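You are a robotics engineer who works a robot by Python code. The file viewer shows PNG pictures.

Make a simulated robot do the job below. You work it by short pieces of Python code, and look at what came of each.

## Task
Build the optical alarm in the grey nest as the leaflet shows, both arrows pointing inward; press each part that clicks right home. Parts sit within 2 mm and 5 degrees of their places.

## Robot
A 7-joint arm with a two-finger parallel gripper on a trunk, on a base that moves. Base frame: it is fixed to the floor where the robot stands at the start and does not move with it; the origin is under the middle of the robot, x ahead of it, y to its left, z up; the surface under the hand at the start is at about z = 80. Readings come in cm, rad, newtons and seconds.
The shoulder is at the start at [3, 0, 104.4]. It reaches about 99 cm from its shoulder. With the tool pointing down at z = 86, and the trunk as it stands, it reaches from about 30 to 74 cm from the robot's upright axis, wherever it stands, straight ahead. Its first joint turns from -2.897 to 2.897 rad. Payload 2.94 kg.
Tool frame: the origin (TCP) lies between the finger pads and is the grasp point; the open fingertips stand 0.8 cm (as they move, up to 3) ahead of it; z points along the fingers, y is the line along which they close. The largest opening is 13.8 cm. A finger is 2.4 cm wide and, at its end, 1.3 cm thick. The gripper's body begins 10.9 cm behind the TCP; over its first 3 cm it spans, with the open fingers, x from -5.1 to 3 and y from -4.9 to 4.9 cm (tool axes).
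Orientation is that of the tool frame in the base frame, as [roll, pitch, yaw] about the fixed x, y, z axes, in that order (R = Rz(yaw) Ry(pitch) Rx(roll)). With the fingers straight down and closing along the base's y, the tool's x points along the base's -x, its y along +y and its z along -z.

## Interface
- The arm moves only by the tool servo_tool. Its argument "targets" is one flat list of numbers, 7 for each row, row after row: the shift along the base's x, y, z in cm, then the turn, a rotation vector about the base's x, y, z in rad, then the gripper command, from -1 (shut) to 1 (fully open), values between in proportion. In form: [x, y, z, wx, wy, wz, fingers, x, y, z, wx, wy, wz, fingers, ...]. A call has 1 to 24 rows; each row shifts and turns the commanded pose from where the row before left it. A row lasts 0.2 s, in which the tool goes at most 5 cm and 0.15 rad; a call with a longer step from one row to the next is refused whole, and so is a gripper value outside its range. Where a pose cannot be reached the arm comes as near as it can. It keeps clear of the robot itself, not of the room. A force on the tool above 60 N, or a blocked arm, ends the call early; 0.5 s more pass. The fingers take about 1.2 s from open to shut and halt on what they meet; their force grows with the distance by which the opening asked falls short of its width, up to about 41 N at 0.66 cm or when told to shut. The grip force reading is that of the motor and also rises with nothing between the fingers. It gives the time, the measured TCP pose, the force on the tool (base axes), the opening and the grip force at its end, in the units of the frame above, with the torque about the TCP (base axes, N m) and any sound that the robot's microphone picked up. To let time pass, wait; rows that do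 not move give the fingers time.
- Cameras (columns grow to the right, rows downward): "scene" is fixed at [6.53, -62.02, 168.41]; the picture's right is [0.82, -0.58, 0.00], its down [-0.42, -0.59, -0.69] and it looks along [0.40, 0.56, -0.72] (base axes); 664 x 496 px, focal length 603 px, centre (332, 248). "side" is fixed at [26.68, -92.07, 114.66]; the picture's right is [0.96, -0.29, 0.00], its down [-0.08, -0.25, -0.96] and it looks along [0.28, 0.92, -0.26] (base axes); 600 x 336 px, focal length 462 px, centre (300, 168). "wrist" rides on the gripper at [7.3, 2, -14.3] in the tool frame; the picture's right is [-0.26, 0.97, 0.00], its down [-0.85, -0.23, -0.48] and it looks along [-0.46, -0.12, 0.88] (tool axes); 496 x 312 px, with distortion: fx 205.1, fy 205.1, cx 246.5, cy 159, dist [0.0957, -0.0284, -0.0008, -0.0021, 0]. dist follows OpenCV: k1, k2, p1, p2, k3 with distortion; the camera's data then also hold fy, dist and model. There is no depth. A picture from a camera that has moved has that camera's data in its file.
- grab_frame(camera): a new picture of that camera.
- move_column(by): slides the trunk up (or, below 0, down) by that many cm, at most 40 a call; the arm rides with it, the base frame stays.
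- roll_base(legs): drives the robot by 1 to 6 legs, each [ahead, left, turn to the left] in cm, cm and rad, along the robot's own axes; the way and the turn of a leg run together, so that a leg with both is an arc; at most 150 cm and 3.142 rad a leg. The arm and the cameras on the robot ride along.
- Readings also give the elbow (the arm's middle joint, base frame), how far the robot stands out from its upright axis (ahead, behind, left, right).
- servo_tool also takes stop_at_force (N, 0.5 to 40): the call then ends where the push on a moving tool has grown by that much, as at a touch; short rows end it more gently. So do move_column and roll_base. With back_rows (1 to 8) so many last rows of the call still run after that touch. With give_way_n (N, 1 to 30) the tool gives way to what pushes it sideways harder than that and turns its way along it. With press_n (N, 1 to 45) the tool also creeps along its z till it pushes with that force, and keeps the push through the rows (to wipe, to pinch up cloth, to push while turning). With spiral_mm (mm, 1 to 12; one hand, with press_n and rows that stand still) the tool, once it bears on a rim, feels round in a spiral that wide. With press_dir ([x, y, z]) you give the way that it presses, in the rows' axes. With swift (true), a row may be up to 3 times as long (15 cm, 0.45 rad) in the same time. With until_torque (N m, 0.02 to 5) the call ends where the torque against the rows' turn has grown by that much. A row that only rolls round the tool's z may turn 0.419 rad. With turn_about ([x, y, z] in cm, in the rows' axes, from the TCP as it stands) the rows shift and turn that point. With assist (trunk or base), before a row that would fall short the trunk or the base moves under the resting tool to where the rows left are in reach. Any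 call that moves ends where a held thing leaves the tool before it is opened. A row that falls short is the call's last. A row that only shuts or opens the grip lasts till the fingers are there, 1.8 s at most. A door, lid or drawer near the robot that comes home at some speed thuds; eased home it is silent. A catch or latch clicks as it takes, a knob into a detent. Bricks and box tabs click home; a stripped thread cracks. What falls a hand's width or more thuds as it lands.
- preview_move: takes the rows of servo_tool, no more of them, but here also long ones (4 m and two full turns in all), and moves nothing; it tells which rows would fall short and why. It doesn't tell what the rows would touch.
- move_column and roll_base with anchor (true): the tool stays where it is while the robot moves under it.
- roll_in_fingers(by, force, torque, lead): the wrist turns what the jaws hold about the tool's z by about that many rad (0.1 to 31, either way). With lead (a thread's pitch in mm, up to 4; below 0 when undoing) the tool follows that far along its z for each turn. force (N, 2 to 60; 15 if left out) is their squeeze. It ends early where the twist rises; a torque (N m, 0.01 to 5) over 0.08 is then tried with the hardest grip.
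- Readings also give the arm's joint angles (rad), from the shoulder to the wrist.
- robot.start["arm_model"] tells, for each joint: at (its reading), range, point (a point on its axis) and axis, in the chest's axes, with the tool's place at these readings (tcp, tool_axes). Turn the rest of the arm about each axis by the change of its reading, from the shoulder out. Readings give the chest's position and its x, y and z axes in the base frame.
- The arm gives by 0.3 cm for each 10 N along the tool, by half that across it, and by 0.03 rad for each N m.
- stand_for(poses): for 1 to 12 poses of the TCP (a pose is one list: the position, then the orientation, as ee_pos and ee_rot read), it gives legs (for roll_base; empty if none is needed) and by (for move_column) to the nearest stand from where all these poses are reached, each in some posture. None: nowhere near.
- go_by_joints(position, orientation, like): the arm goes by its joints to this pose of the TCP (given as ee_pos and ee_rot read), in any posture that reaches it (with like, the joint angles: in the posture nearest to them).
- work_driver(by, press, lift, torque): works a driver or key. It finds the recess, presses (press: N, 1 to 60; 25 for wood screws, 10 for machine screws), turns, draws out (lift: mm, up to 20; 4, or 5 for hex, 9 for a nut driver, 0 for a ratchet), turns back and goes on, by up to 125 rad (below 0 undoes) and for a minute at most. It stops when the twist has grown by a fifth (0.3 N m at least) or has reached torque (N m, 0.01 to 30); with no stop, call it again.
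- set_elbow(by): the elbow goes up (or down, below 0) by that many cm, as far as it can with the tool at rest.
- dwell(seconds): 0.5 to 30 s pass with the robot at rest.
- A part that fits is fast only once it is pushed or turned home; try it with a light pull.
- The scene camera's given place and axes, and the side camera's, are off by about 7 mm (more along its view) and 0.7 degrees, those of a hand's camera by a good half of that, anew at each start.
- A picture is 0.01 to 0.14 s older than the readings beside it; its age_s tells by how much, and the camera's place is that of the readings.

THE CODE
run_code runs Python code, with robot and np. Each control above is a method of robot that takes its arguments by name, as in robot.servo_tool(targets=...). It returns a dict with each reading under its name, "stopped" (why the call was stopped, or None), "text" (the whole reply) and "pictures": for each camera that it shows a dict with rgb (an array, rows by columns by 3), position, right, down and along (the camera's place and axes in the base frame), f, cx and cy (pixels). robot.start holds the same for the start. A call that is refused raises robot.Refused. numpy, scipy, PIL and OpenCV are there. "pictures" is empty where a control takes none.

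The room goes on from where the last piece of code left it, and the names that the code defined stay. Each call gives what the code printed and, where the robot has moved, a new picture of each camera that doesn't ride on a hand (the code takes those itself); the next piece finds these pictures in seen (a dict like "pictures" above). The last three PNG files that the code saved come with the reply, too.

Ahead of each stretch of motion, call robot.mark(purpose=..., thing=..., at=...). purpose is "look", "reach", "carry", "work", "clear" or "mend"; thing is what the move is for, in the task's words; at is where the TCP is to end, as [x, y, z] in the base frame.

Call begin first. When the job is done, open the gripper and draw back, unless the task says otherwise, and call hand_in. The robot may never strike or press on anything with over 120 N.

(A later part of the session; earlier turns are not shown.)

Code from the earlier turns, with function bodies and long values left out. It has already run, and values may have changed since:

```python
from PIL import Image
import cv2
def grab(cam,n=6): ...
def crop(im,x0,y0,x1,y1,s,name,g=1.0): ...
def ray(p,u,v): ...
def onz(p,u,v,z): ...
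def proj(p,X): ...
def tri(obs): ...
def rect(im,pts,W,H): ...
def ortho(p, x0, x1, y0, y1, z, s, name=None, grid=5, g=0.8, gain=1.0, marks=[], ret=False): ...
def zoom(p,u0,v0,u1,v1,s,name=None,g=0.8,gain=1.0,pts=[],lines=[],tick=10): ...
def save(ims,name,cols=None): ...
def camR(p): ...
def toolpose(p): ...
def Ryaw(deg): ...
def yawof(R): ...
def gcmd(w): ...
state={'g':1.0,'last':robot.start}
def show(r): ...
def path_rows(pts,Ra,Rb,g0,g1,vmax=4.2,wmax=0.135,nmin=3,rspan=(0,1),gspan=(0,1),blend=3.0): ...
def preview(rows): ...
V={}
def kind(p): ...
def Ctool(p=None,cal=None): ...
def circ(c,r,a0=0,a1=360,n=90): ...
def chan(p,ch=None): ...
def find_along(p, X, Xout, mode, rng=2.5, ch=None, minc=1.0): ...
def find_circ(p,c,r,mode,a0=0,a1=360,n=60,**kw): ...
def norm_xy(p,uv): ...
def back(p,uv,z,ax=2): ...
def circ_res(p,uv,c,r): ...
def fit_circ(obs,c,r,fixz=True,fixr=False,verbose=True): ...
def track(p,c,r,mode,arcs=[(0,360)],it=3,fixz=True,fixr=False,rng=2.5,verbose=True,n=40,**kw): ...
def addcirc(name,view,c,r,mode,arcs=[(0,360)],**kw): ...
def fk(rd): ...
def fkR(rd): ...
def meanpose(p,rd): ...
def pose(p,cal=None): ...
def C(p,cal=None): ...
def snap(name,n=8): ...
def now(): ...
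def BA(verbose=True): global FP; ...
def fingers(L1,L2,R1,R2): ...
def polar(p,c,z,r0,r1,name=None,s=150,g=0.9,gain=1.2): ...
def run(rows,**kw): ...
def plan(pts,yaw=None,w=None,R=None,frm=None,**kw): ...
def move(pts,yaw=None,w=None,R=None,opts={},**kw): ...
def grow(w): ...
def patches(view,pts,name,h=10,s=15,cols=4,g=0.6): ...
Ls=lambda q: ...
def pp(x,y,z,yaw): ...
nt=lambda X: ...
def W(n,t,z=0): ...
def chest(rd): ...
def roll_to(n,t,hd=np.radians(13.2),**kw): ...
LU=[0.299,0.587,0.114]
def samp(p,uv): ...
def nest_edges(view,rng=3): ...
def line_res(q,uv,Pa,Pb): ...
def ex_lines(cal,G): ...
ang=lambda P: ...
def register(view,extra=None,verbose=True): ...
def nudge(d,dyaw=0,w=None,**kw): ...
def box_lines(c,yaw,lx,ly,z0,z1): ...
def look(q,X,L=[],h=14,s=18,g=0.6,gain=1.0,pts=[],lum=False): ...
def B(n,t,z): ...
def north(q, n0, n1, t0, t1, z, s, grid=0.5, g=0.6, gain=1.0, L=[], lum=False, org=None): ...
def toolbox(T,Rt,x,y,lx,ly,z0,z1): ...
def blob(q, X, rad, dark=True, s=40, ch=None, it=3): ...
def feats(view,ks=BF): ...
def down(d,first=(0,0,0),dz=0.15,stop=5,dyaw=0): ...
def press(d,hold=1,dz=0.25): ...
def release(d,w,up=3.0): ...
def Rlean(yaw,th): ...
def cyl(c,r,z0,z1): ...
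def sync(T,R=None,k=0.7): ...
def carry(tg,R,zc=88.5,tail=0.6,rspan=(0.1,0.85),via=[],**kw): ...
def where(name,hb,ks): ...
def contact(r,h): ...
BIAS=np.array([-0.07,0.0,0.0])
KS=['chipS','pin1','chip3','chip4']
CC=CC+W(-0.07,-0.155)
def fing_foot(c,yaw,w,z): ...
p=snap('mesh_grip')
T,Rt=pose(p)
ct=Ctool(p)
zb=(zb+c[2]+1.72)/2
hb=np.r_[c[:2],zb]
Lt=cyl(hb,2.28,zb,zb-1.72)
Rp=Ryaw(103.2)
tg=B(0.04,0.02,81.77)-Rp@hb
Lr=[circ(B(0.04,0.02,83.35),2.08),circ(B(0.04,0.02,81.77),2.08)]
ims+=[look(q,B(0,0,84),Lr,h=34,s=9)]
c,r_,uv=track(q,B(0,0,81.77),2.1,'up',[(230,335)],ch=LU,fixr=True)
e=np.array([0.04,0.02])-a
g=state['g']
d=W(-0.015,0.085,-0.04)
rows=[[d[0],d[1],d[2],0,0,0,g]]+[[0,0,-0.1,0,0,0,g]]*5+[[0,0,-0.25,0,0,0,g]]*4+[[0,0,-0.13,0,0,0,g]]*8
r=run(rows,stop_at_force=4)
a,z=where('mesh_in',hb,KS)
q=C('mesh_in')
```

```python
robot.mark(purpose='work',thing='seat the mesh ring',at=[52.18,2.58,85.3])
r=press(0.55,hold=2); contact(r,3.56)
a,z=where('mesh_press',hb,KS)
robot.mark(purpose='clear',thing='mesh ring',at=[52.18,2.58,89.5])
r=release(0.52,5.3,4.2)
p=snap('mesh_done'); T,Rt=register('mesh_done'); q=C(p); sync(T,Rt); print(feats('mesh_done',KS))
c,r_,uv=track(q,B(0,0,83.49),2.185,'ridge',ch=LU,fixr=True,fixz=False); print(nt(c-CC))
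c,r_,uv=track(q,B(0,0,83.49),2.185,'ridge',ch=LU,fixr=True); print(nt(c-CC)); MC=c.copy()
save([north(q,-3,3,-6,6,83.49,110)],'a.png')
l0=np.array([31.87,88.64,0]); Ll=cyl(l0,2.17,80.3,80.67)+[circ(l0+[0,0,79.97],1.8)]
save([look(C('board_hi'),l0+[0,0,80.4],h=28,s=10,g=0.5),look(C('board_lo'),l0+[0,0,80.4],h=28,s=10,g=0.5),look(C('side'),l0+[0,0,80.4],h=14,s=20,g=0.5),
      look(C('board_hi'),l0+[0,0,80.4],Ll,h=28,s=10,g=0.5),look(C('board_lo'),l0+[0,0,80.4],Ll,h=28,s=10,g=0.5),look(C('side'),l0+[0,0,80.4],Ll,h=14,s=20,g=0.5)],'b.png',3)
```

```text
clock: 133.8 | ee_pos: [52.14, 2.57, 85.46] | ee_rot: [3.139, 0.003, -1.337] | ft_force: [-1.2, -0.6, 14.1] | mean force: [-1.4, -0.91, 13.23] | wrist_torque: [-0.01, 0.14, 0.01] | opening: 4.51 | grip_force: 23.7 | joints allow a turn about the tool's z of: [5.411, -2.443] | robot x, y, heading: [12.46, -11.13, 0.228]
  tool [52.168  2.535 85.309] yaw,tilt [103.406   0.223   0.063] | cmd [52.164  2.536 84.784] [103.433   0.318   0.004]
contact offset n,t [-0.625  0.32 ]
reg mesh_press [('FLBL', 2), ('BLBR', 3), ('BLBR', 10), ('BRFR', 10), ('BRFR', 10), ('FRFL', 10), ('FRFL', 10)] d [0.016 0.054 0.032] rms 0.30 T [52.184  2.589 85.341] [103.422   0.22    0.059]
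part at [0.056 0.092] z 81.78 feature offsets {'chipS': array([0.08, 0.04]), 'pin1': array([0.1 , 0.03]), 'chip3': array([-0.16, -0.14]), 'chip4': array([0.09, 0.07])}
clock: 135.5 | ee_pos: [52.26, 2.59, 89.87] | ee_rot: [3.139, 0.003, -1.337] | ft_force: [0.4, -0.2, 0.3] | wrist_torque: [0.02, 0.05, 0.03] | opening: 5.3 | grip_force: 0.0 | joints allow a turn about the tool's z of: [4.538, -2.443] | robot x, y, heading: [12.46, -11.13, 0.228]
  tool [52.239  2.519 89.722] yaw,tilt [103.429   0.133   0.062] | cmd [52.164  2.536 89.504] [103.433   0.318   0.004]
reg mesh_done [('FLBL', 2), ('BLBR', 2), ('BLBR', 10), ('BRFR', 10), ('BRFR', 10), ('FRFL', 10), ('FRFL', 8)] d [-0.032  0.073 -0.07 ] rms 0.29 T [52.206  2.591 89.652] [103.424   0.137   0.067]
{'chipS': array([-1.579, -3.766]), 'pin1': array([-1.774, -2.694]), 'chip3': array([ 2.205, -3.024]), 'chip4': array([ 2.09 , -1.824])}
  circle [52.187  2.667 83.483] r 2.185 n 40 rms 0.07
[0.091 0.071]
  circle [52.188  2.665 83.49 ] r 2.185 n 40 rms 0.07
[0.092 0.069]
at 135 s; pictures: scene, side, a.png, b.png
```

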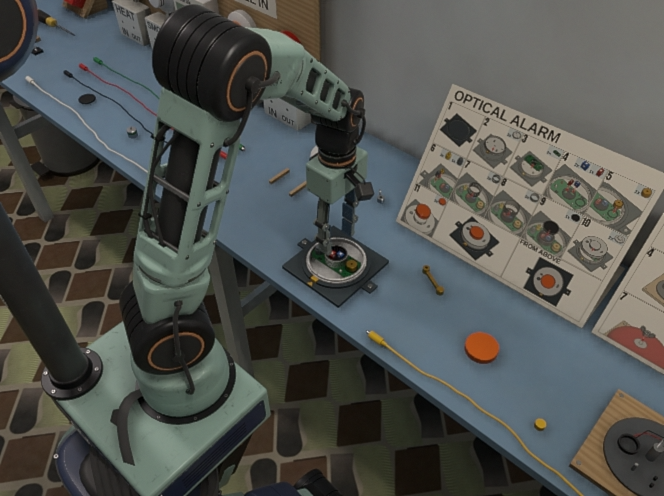

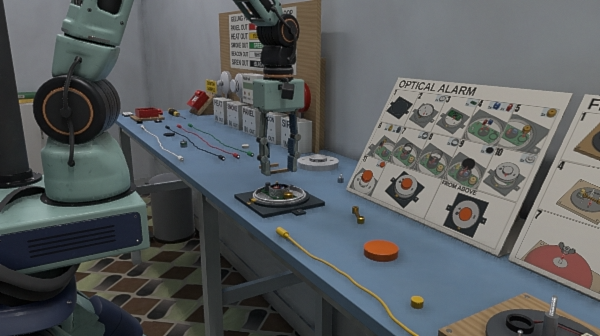

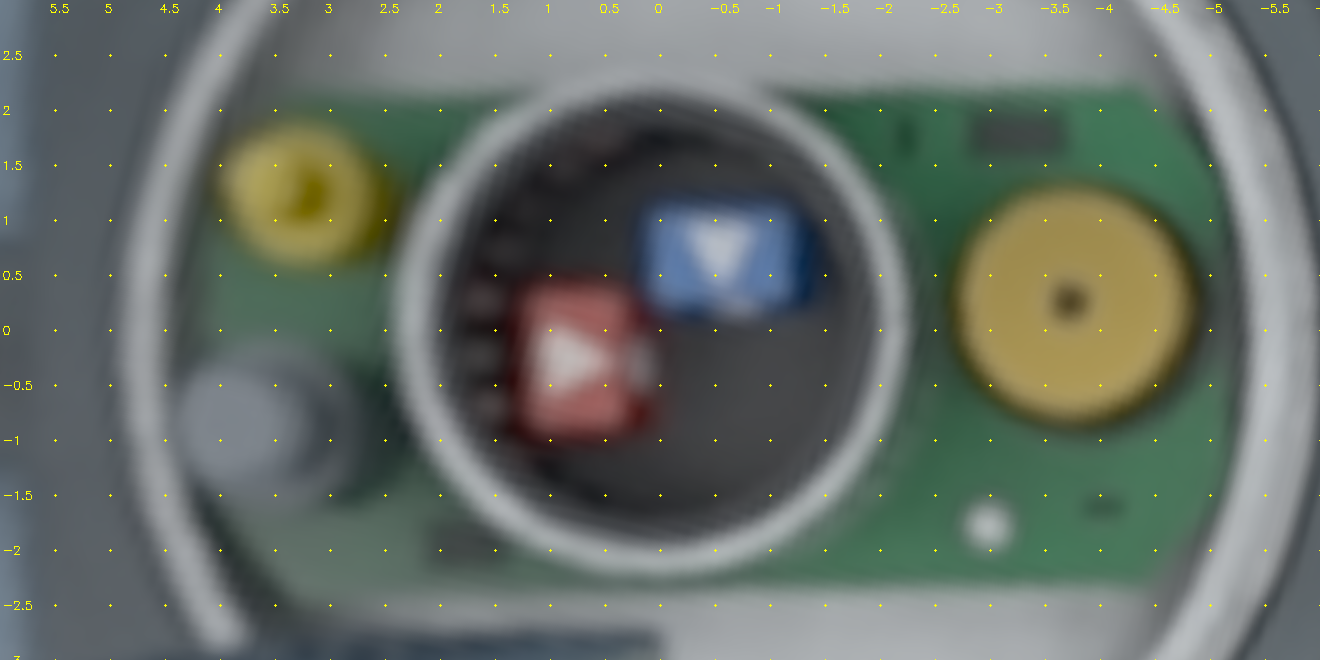

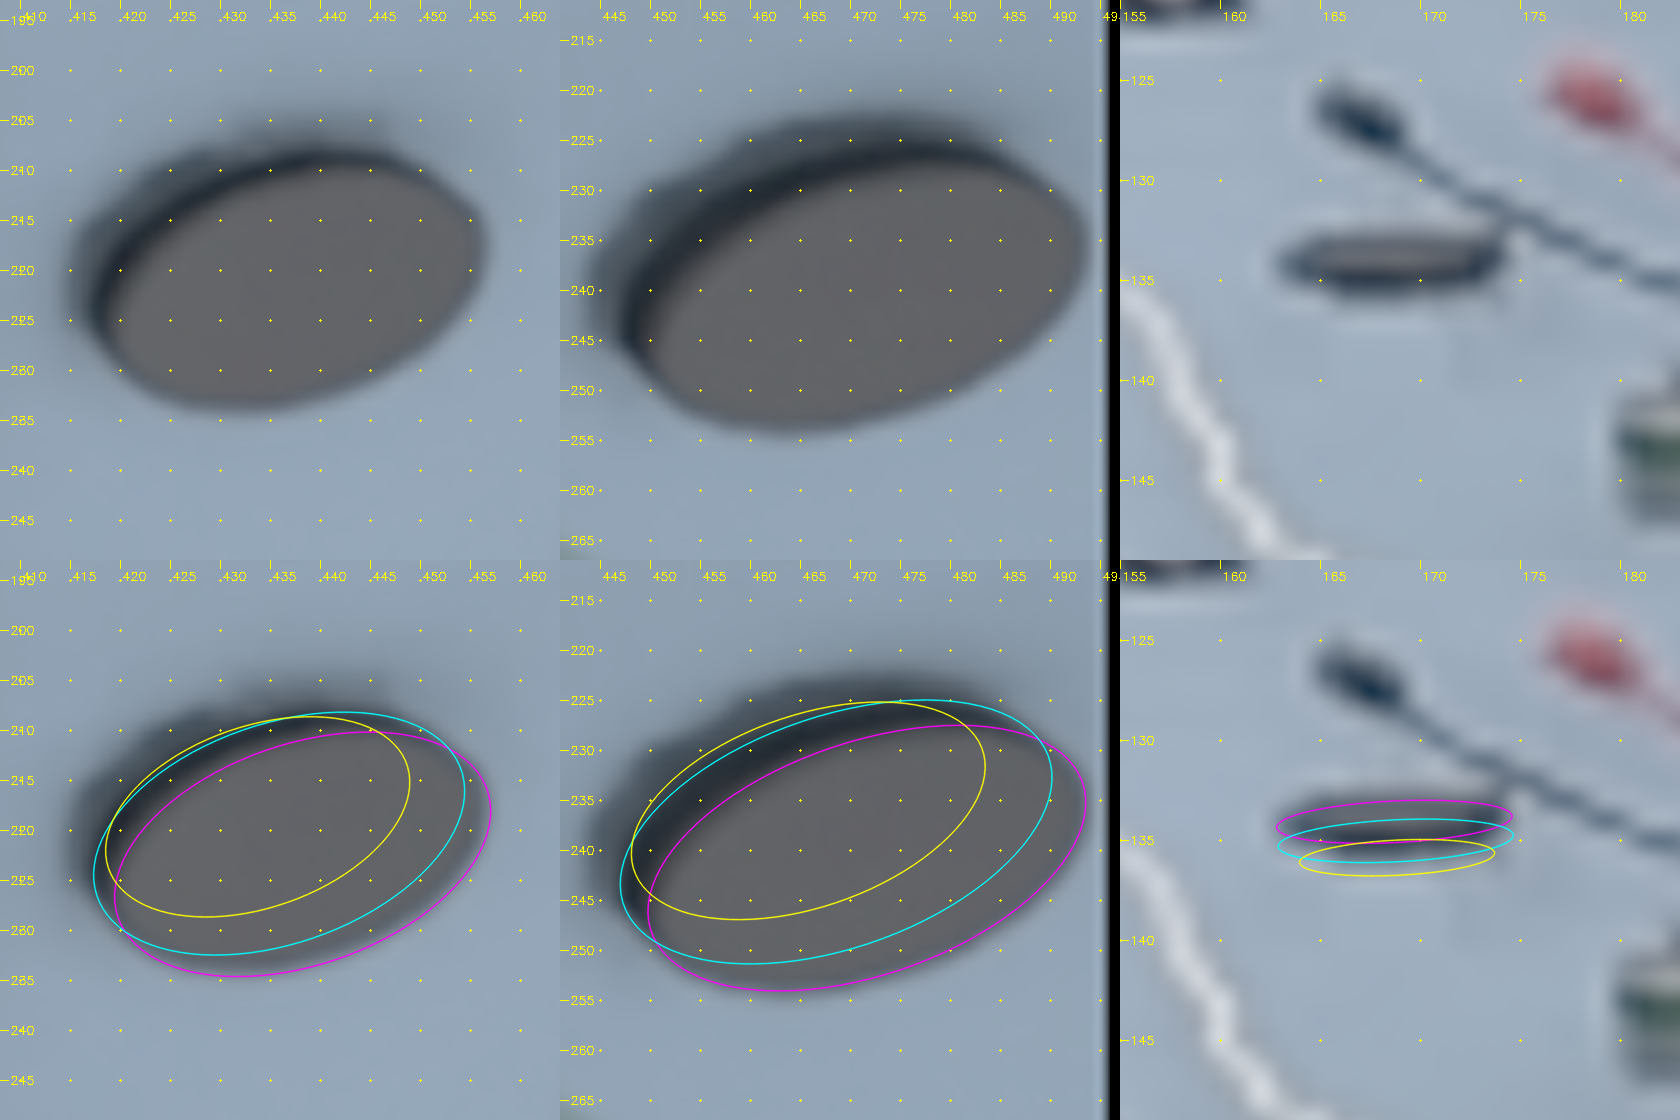

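```python
CC=CC+W(0.07,0.06)
robot.mark(purpose='reach',thing='black chamber lid',at=[31.87,88.6,83.3])
r=roll_to(9.5,26.5)
p=snap('rolled3')
save([north(C(v),-8,8,-8,8,80.15,40,grid=2,org=l0,L=fing_foot(l0,108,5.2,80.15)) for v in('board_hi','scene','rolled3')],'b.png')
```

```text
clock: 139.3 | ee_pos: [43.09, 41.16, 89.7] | ee_rot: [3.14, 0.0, -1.333] | ft_force: [-0.7, 0.7, 0.6] | wrist_torque: [-0.03, -0.02, -0.02] | opening: 5.3 | grip_force: 0.1 | robot x, y, heading: [3.14, 26.95, 0.23]
  tool [43.06  41.164 89.642] [103.603   0.134  -0.043] cmd [43.077 41.294 89.681] [103.599   0.211  -0.001] stand [ 9.583 26.101] [46.7, 28.3, 28.3, 28.3] [  3.37  27.6  104.49] None
at 139 s; pictures: scene, side, b.png
```

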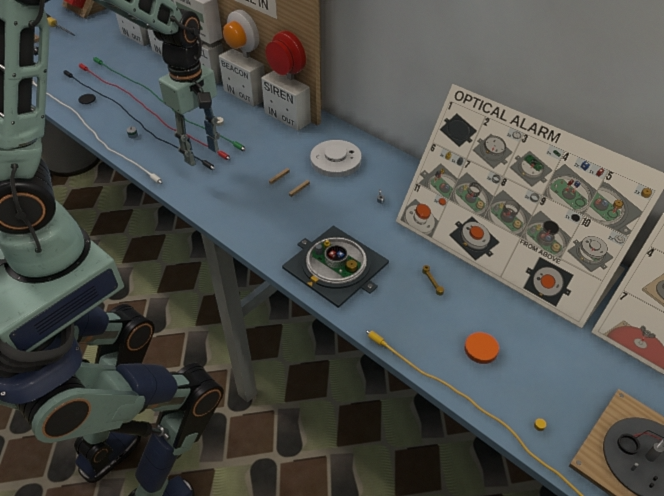

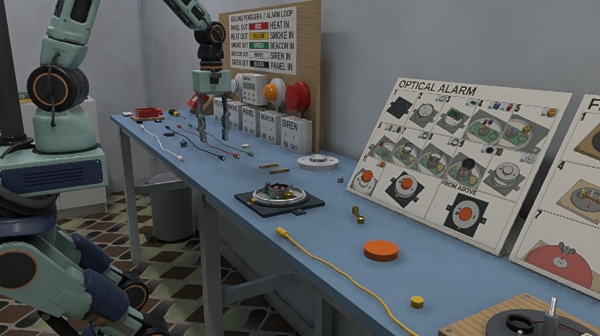

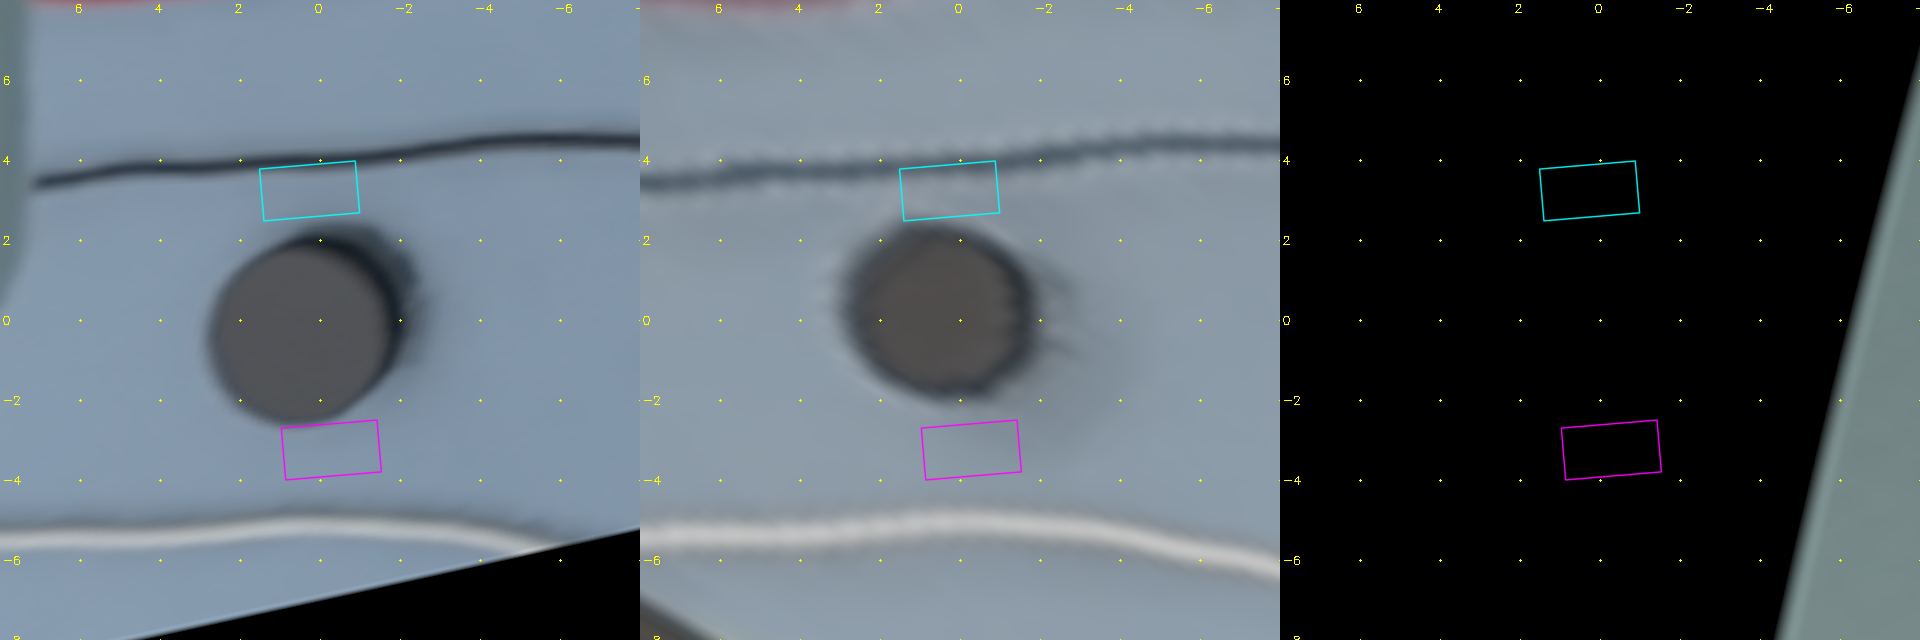

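```python
sync(*pose('rolled3'),k=0.6)
rows=plan([l0+[0,0,89],l0+[0,0,84.4]],yaw=55,w=5.3); preview(rows); r=run(rows)
p=snap('lid_hi'); q=C(p)
c,r_,uv=track(q,l0+[0,0,80.58],2.2,'up',[(-40,120)],ch=LU); lc=c
c2,r2,uv=track(q,l0+[0,0,80.28],r_,'up',[(160,280)],ch=LU,fixr=True)
Lc=cyl(c,r_,80.28,80.58)
save([look(q,l0+[0,0,80.5],L_,h=34,s=10) for L_ in(Lc,[])],'b.png')
u1=find_circ(q,c,r_,'up',-40,120,24,ch=LU)
obs=[(q,u1)]+[(C(v),track(C(v),l0+[0,0,80.6],2.2,'up',[(70,210)],ch=LU)[2]) for v in('board_hi','board_lo')]
fit_circ(obs,c,r_,fixz=False)
```

```text
every row is in reach
clock: 142.7 | ee_pos: [31.89, 88.47, 84.53] | ee_rot: [3.138, -0.003, -2.18] | ft_force: [0.7, 0.0, -0.6] | wrist_torque: [-0.03, 0.0, 0.01] | opening: 5.3 | grip_force: 0.0 | joints allow a turn about the tool's z of: [2.967, -3.665] | robot x, y, heading: [3.15, 26.92, 0.23]
  tool [31.877 88.418 84.471] yaw,tilt [55.114  0.277 -0.007] | cmd [31.87 88.64 84.4 ] [55.  0. -0.]
  circle [31.821 88.717 80.58 ] r 2.228 n 17 rms 0.05
  circle [31.826 88.718 80.28 ] r 2.228 n 13 rms 0.09
  circle [31.794 88.714 80.6  ] r 2.164 n 15 rms 0.04
  circle [31.647 88.836 80.6  ] r 2.178 n 12 rms 0.07
  circle [31.831 88.722 80.649] r 2.190 n 51 rms 0.32
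at 143 s; pictures: scene, side, b.png
```

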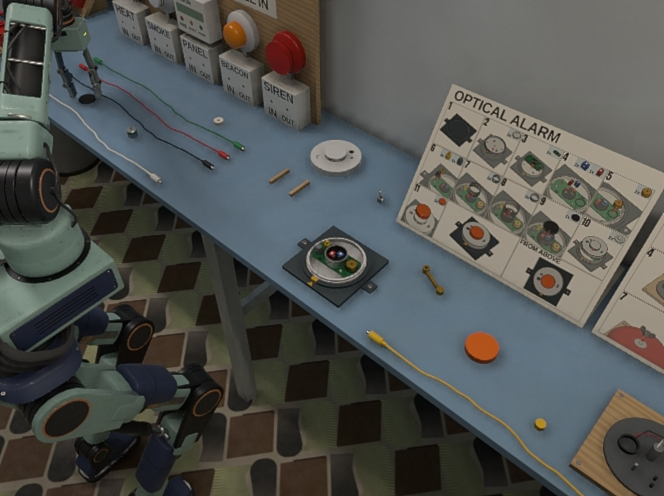

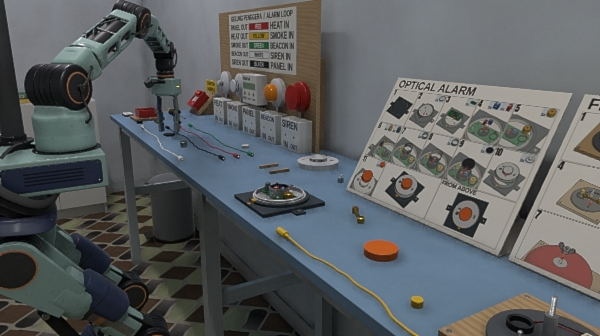

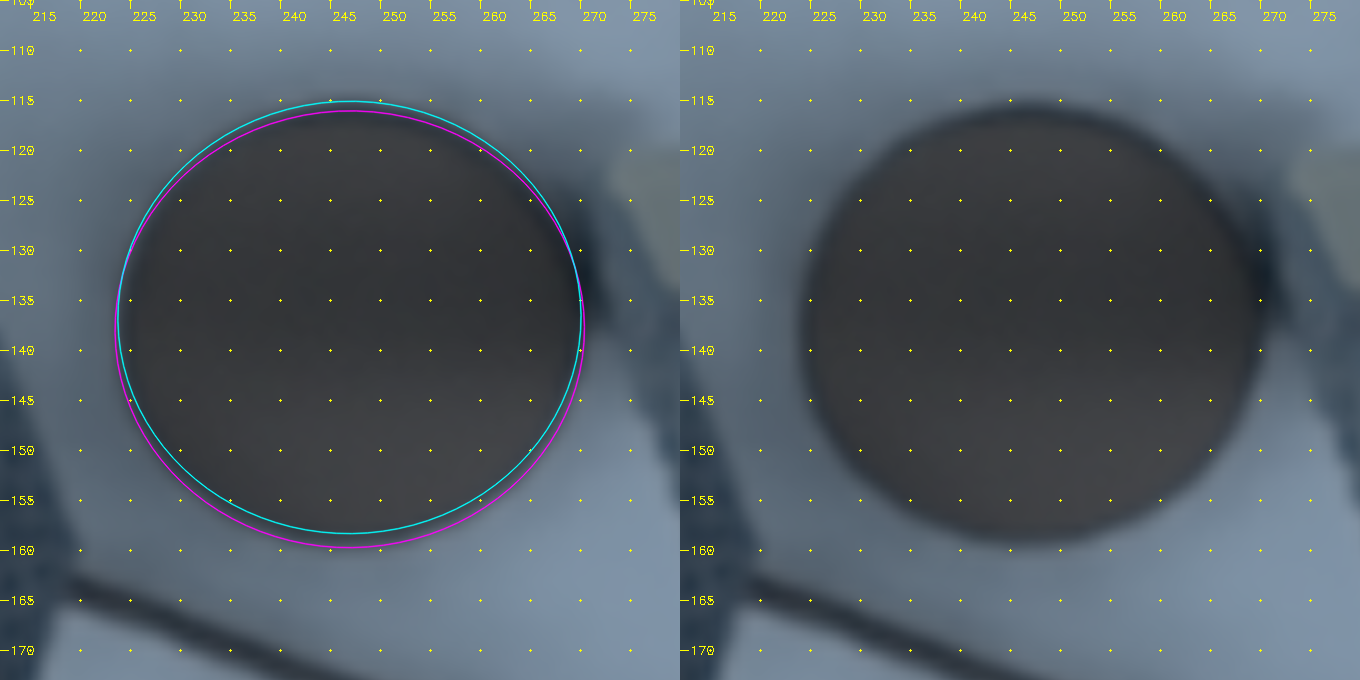

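```python
import inspect
q=C('lid_hi'); print(lc, pose('lid_hi'))
a=cv2.resize(V['lid_hi']['rgb'],None,fx=2,fy=2,interpolation=cv2.INTER_CUBIC)
b=look(q,lc,cyl(lc,2.24,80.3,80.6),h=40,s=8)
save([a,b],'a.png')
s=robot.grab_frame(camera='scene')['pictures']['scene']['rgb']
Image.fromarray(cv2.resize(s,None,fx=2,fy=2,interpolation=cv2.INTER_CUBIC)).save('b.png')
```

```text
[31.821 88.717 80.58 ] (array([31.877, 88.418, 84.471]), array([[-0.572, -0.82 , -0.005],
       [-0.82 ,  0.572, -0.   ],
       [ 0.003,  0.004, -1.   ]]))
at 143 s; pictures: a.png, b.png
```

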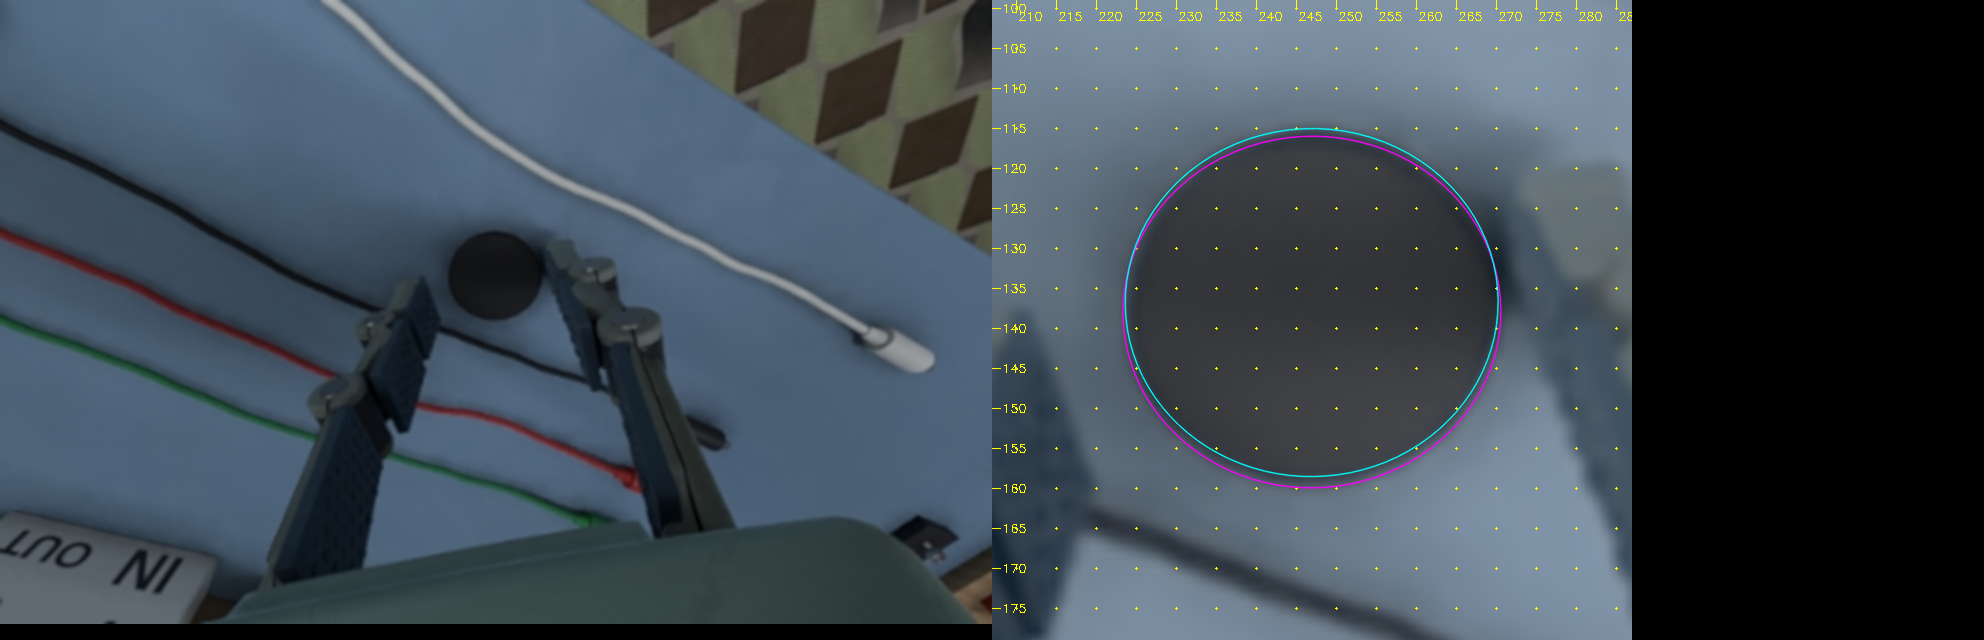

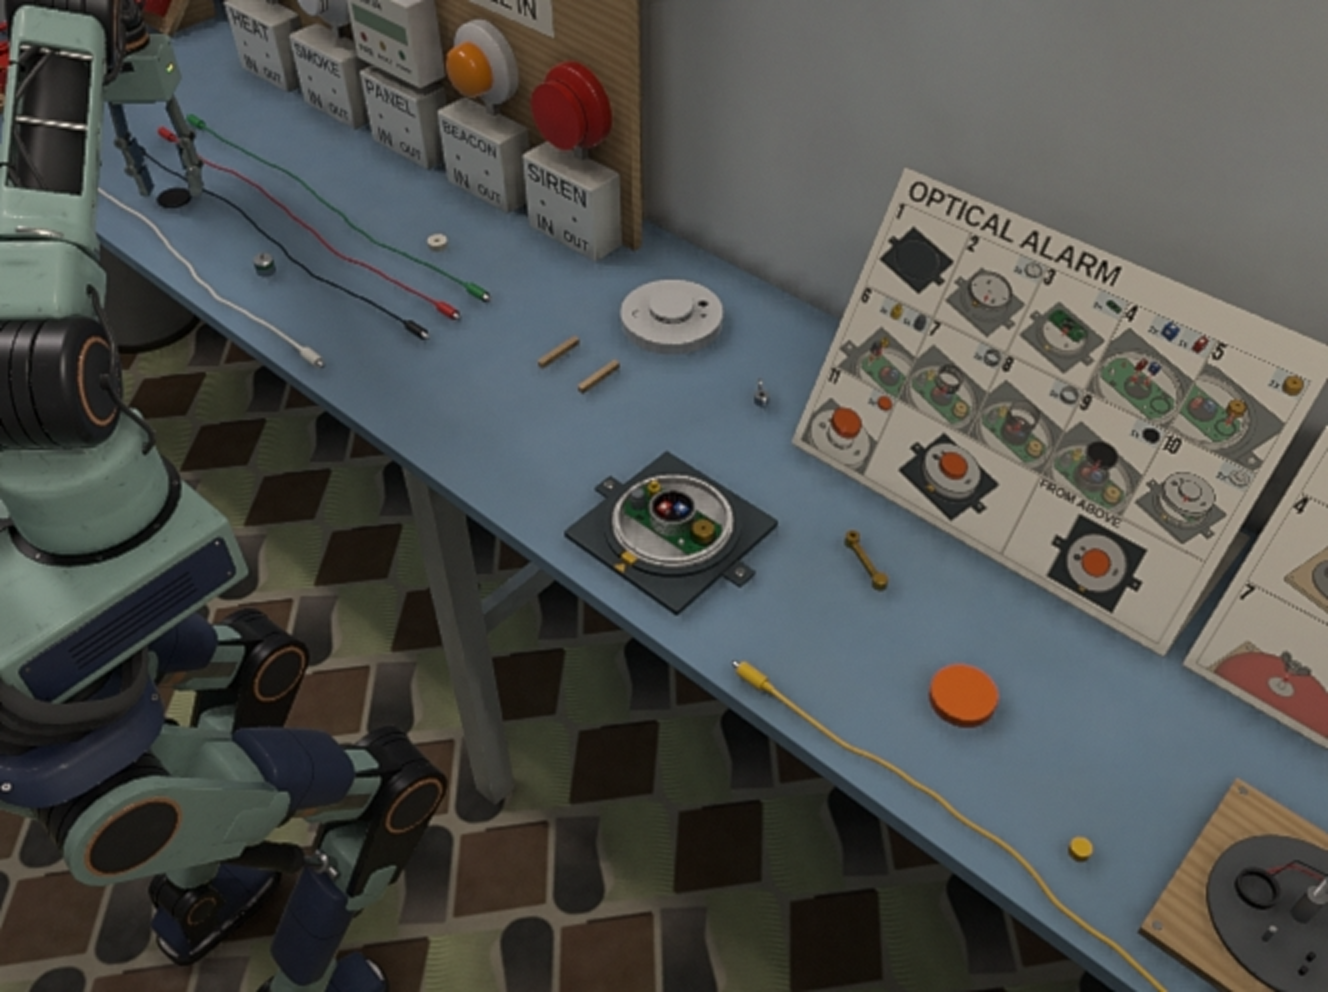

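```python
robot.mark(purpose='reach',thing='black chamber lid',at=[31.82,88.72,83.28])
rows=nudge([-0.04,0.18,-1.16],nmin=3)
r=run(rows)
p=snap('lid_lo'); q=C('lid_lo'); print(pose('lid_lo')[0])
c,rr,uv=track(q,lc,2.22,'up')
save([look(q,c,cyl(c,rr,80.3,80.58),h=40,s=10)],'a.png')
```

```text
clock: 143.6 | ee_pos: [31.75, 88.48, 83.33] | ee_rot: [3.139, -0.002, -2.178] | ft_force: [1.0, 0.0, -0.1] | wrist_torque: [0.0, 0.02, 0.05] | opening: 5.3 | grip_force: 0.0 | joints allow a turn about the tool's z of: [2.967, -3.665] | robot x, y, heading: [3.15, 26.92, 0.23]
  tool [31.78  88.367 83.279] yaw,tilt [55.225  0.194  0.021] | cmd [31.83 88.82 83.24] [55.  0. -0.]
[31.78  88.367 83.279]
  circle [31.758 88.598 80.58 ] r 2.268 n 37 rms 0.22
at 144 s; pictures: scene, side, a.png
```

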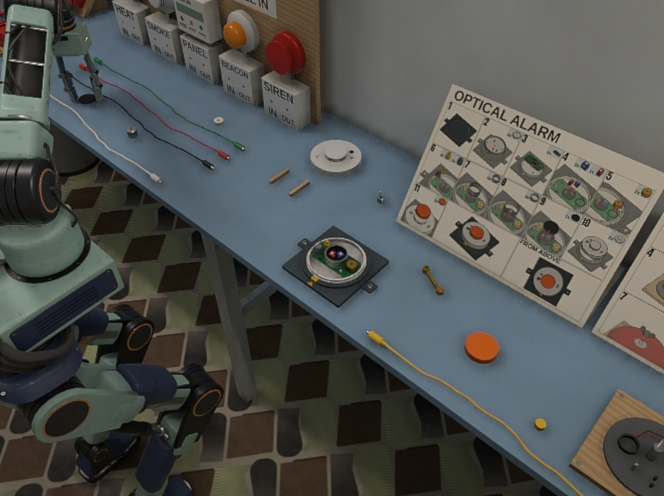

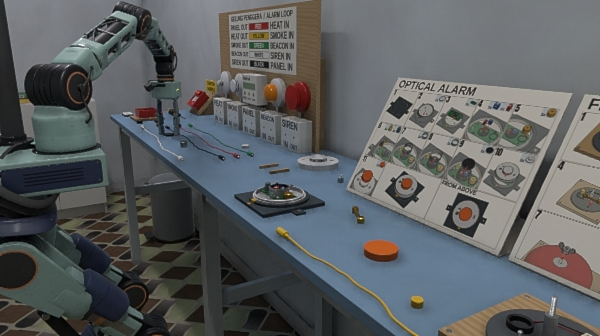

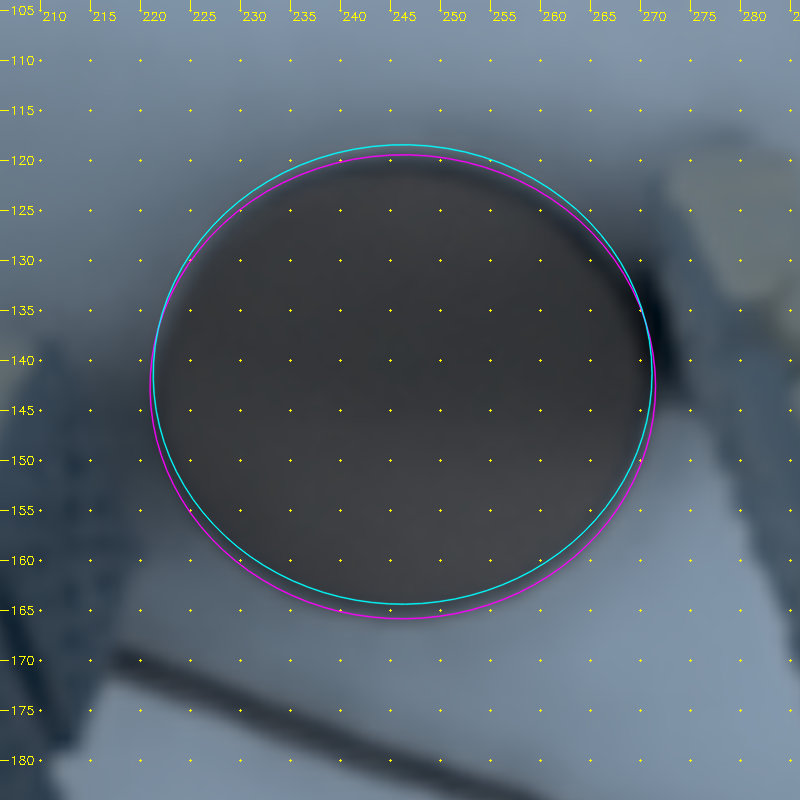

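```python
r=run(grow(3.8))
p=snap('lid_grip'); q=C('lid_grip'); T,Rt=pose('lid_grip'); print(T)
c,rr,uv=track(q,c,2.25,'up')
print(Rt.T@(c-T))
save([look(q,c,cyl(c,rr,80.3,80.58),h=44,s=9),look(q,c,[],h=44,s=9,gain=1.5)],'a.png')
```

```text
clock: 144.4 | ee_pos: [31.74, 88.5, 83.33] | ee_rot: [3.139, 0.0, -2.178] | ft_force: [0.3, -0.2, 0.5] | mean force: [-0.04, 0.27, 0.03] | wrist_torque: [0.0, 0.03, -0.03] | opening: 4.39 | grip_force: 31.3 | joints allow a turn about the tool's z of: [2.967, -3.665] | robot x, y, heading: [3.15, 26.92, 0.23]
  tool [31.784 88.402 83.302] yaw,tilt [55.175  0.152  0.091] | cmd [31.83 88.82 83.24] [55.  0. -0.]
[31.784 88.402 83.302]
  circle [31.889 88.539 80.58 ] r 2.273 n 40 rms 0.37
[-0.173 -0.016  2.722]
at 144 s; pictures: scene, side, a.png
```

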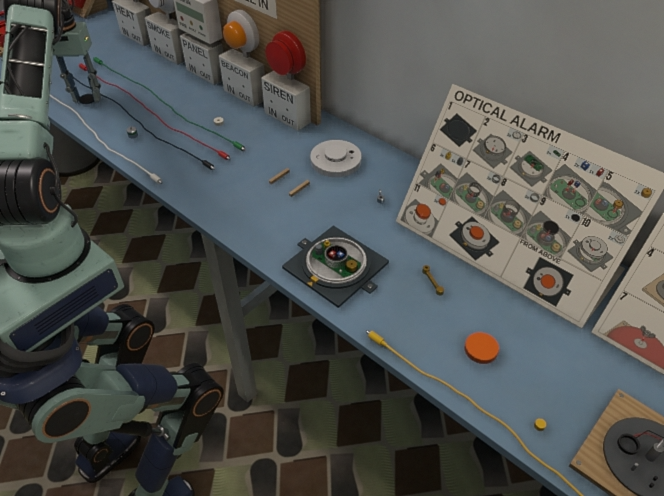

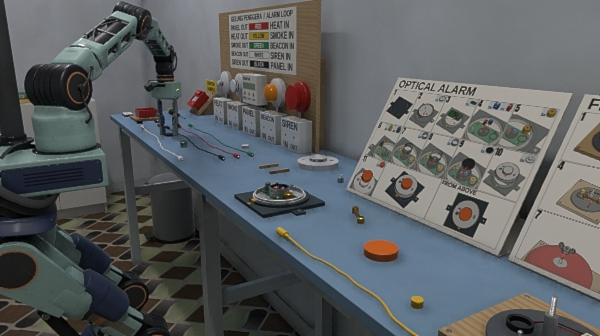

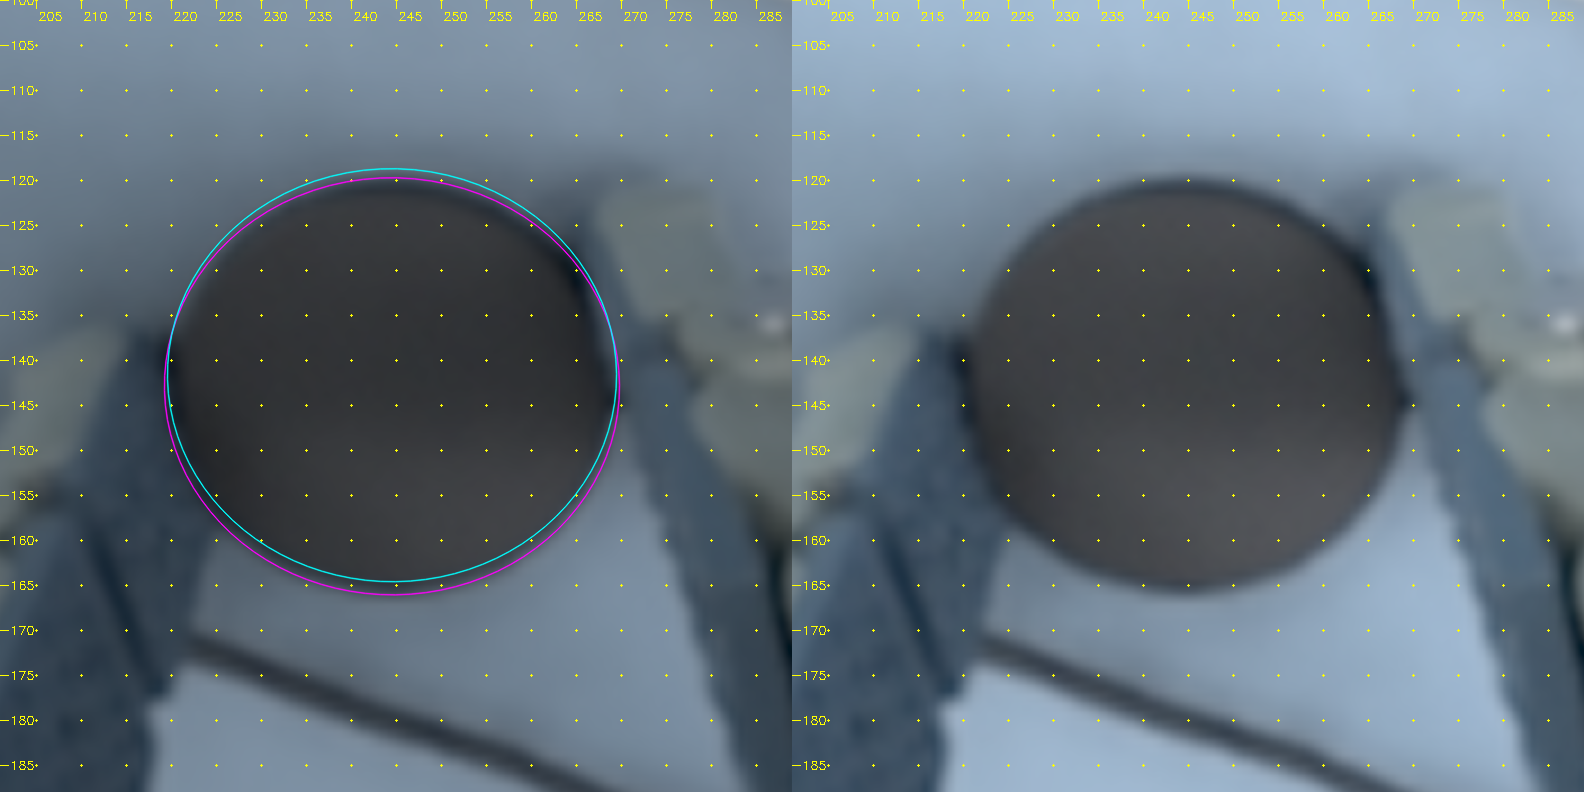

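```python
hb=np.array([-0.13,0.0,3.33])
Rg=Ryaw(85); tg=np.array([MC[0],MC[1],84.25])-Rg@hb
print(tg)
sync(T,Rt,k=0.75)
robot.mark(purpose='carry',thing='black chamber lid',at=[float(tg[0]),float(tg[1]),86.4])
r=carry(tg,Rg,zc=89.5)
```

```text
[52.177  2.536 87.58 ]
every row is in reach
clock: 149.7 | ee_pos: [52.22, 2.67, 89.0] | ee_rot: [-3.14, 0.001, -1.658] | ft_force: [0.3, -0.6, -0.4] | wrist_torque: [-0.01, 0.03, -0.01] | opening: 4.39 | grip_force: 31.4 | joints allow a turn about the tool's z of: [5.76, -1.745] | robot x, y, heading: [3.15, 26.92, 0.23]
clock: 150.7 | ee_pos: [52.07, 2.54, 87.52] | ee_rot: [-3.14, -0.001, -1.66] | ft_force: [-0.6, -0.4, 0.6] | wrist_torque: [0.04, -0.02, 0.01] | opening: 4.39 | grip_force: 31.2 | joints allow a turn about the tool's z of: [5.76, -1.745] | robot x, y, heading: [3.15, 26.92, 0.23]
  tool [52.247  2.524 87.493] yaw,tilt [84.984 -0.141 -0.093] | cmd [52.177  2.536 87.58 ] [85.  0. -0.]
at 151 s; pictures: scene, side
```

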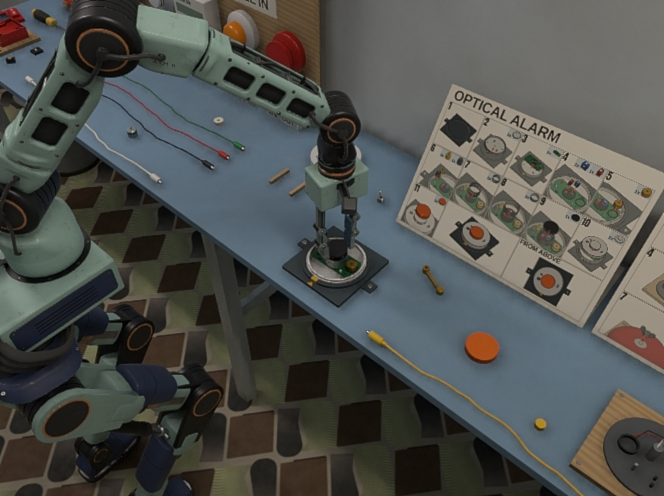

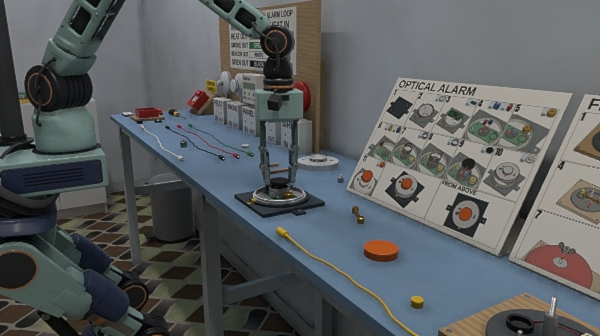

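```python
d,z=where('lid_over',hb,[])
q=C('lid_over'); T,Rt=pose('lid_over'); top=T+Rt@np.array([-0.15,0,2.68])
print('MC',nt(np.r_[MC[:2],0]-CC))
L=[circ([MC[0],MC[1],83.49],2.26),circ([MC[0],MC[1],81.77],2.26),circ(top,2.2)]
sc=snap('scene_lid','scene') if 'cam' in inspect.signature(snap).parameters else None
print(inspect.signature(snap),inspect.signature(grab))
save([look(q,top,L,h=50,s=8),look(q,top,[],h=50,s=8,gain=1.4)],'a.png')
```

```text
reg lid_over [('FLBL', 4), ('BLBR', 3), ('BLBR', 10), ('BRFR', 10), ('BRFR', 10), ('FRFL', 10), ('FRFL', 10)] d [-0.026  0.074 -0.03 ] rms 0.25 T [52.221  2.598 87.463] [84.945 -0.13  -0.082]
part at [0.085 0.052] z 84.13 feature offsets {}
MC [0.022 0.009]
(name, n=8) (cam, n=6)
at 151 s; pictures: a.png
```

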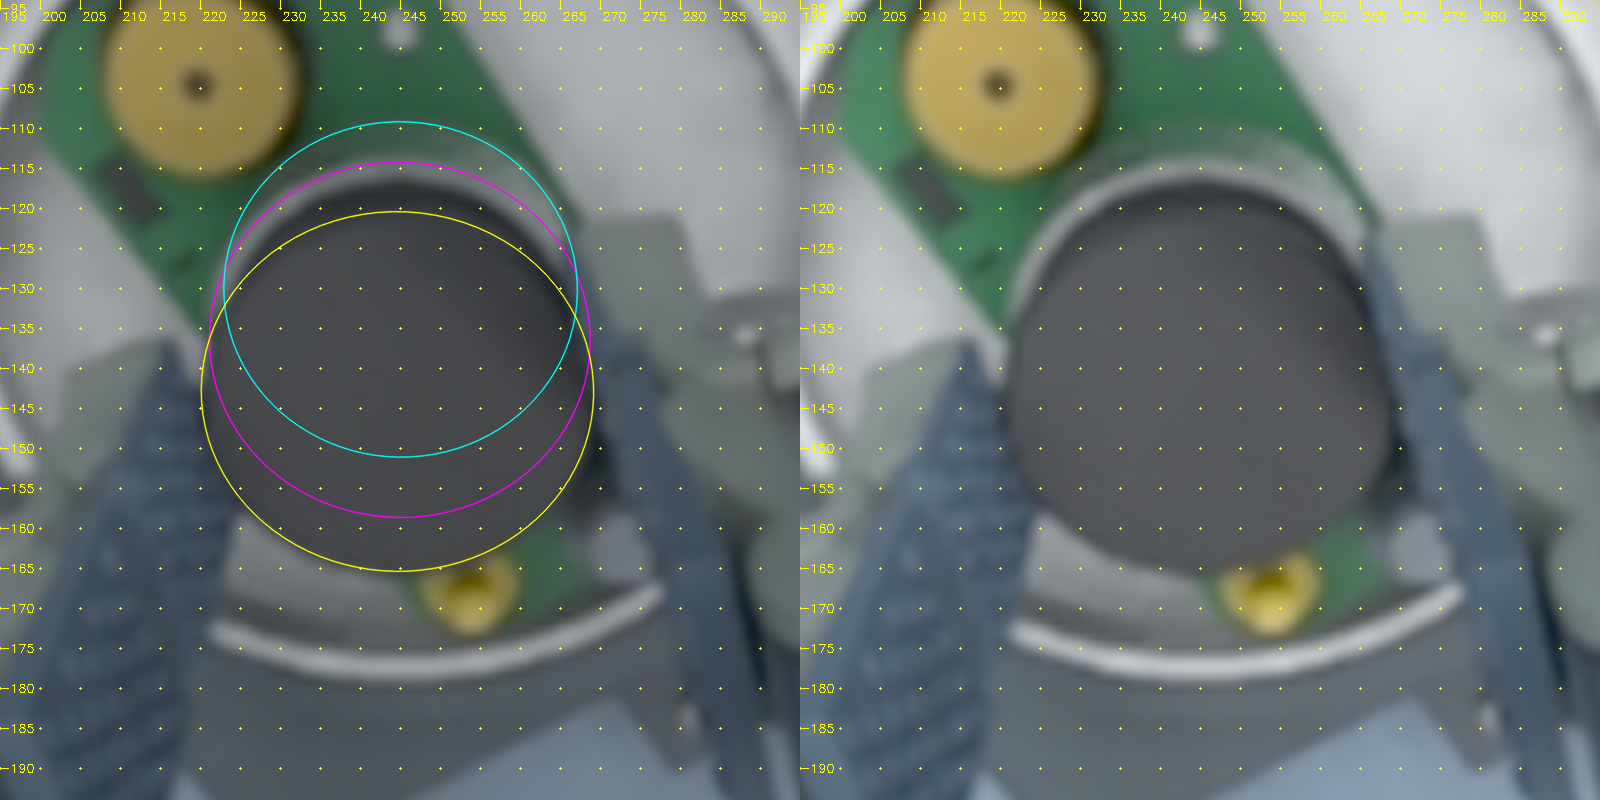

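```python
ps=grab('side',12); pc=grab('scene',12)
qs=C(ps); qc=C(pc)
X=np.array([MC[0],MC[1],84.0])
L=[circ([MC[0],MC[1],83.49],2.26),circ(top,2.2),circ(top-[0,0,0.65],1.8)]
save([look(qs,X,[],h=22,s=16),look(qs,X,L,h=22,s=16),look(qc,X,[],h=22,s=16),look(qc,X,L,h=22,s=16)],'a.png',2)
```

```text
at 151 s; pictures: a.png
```

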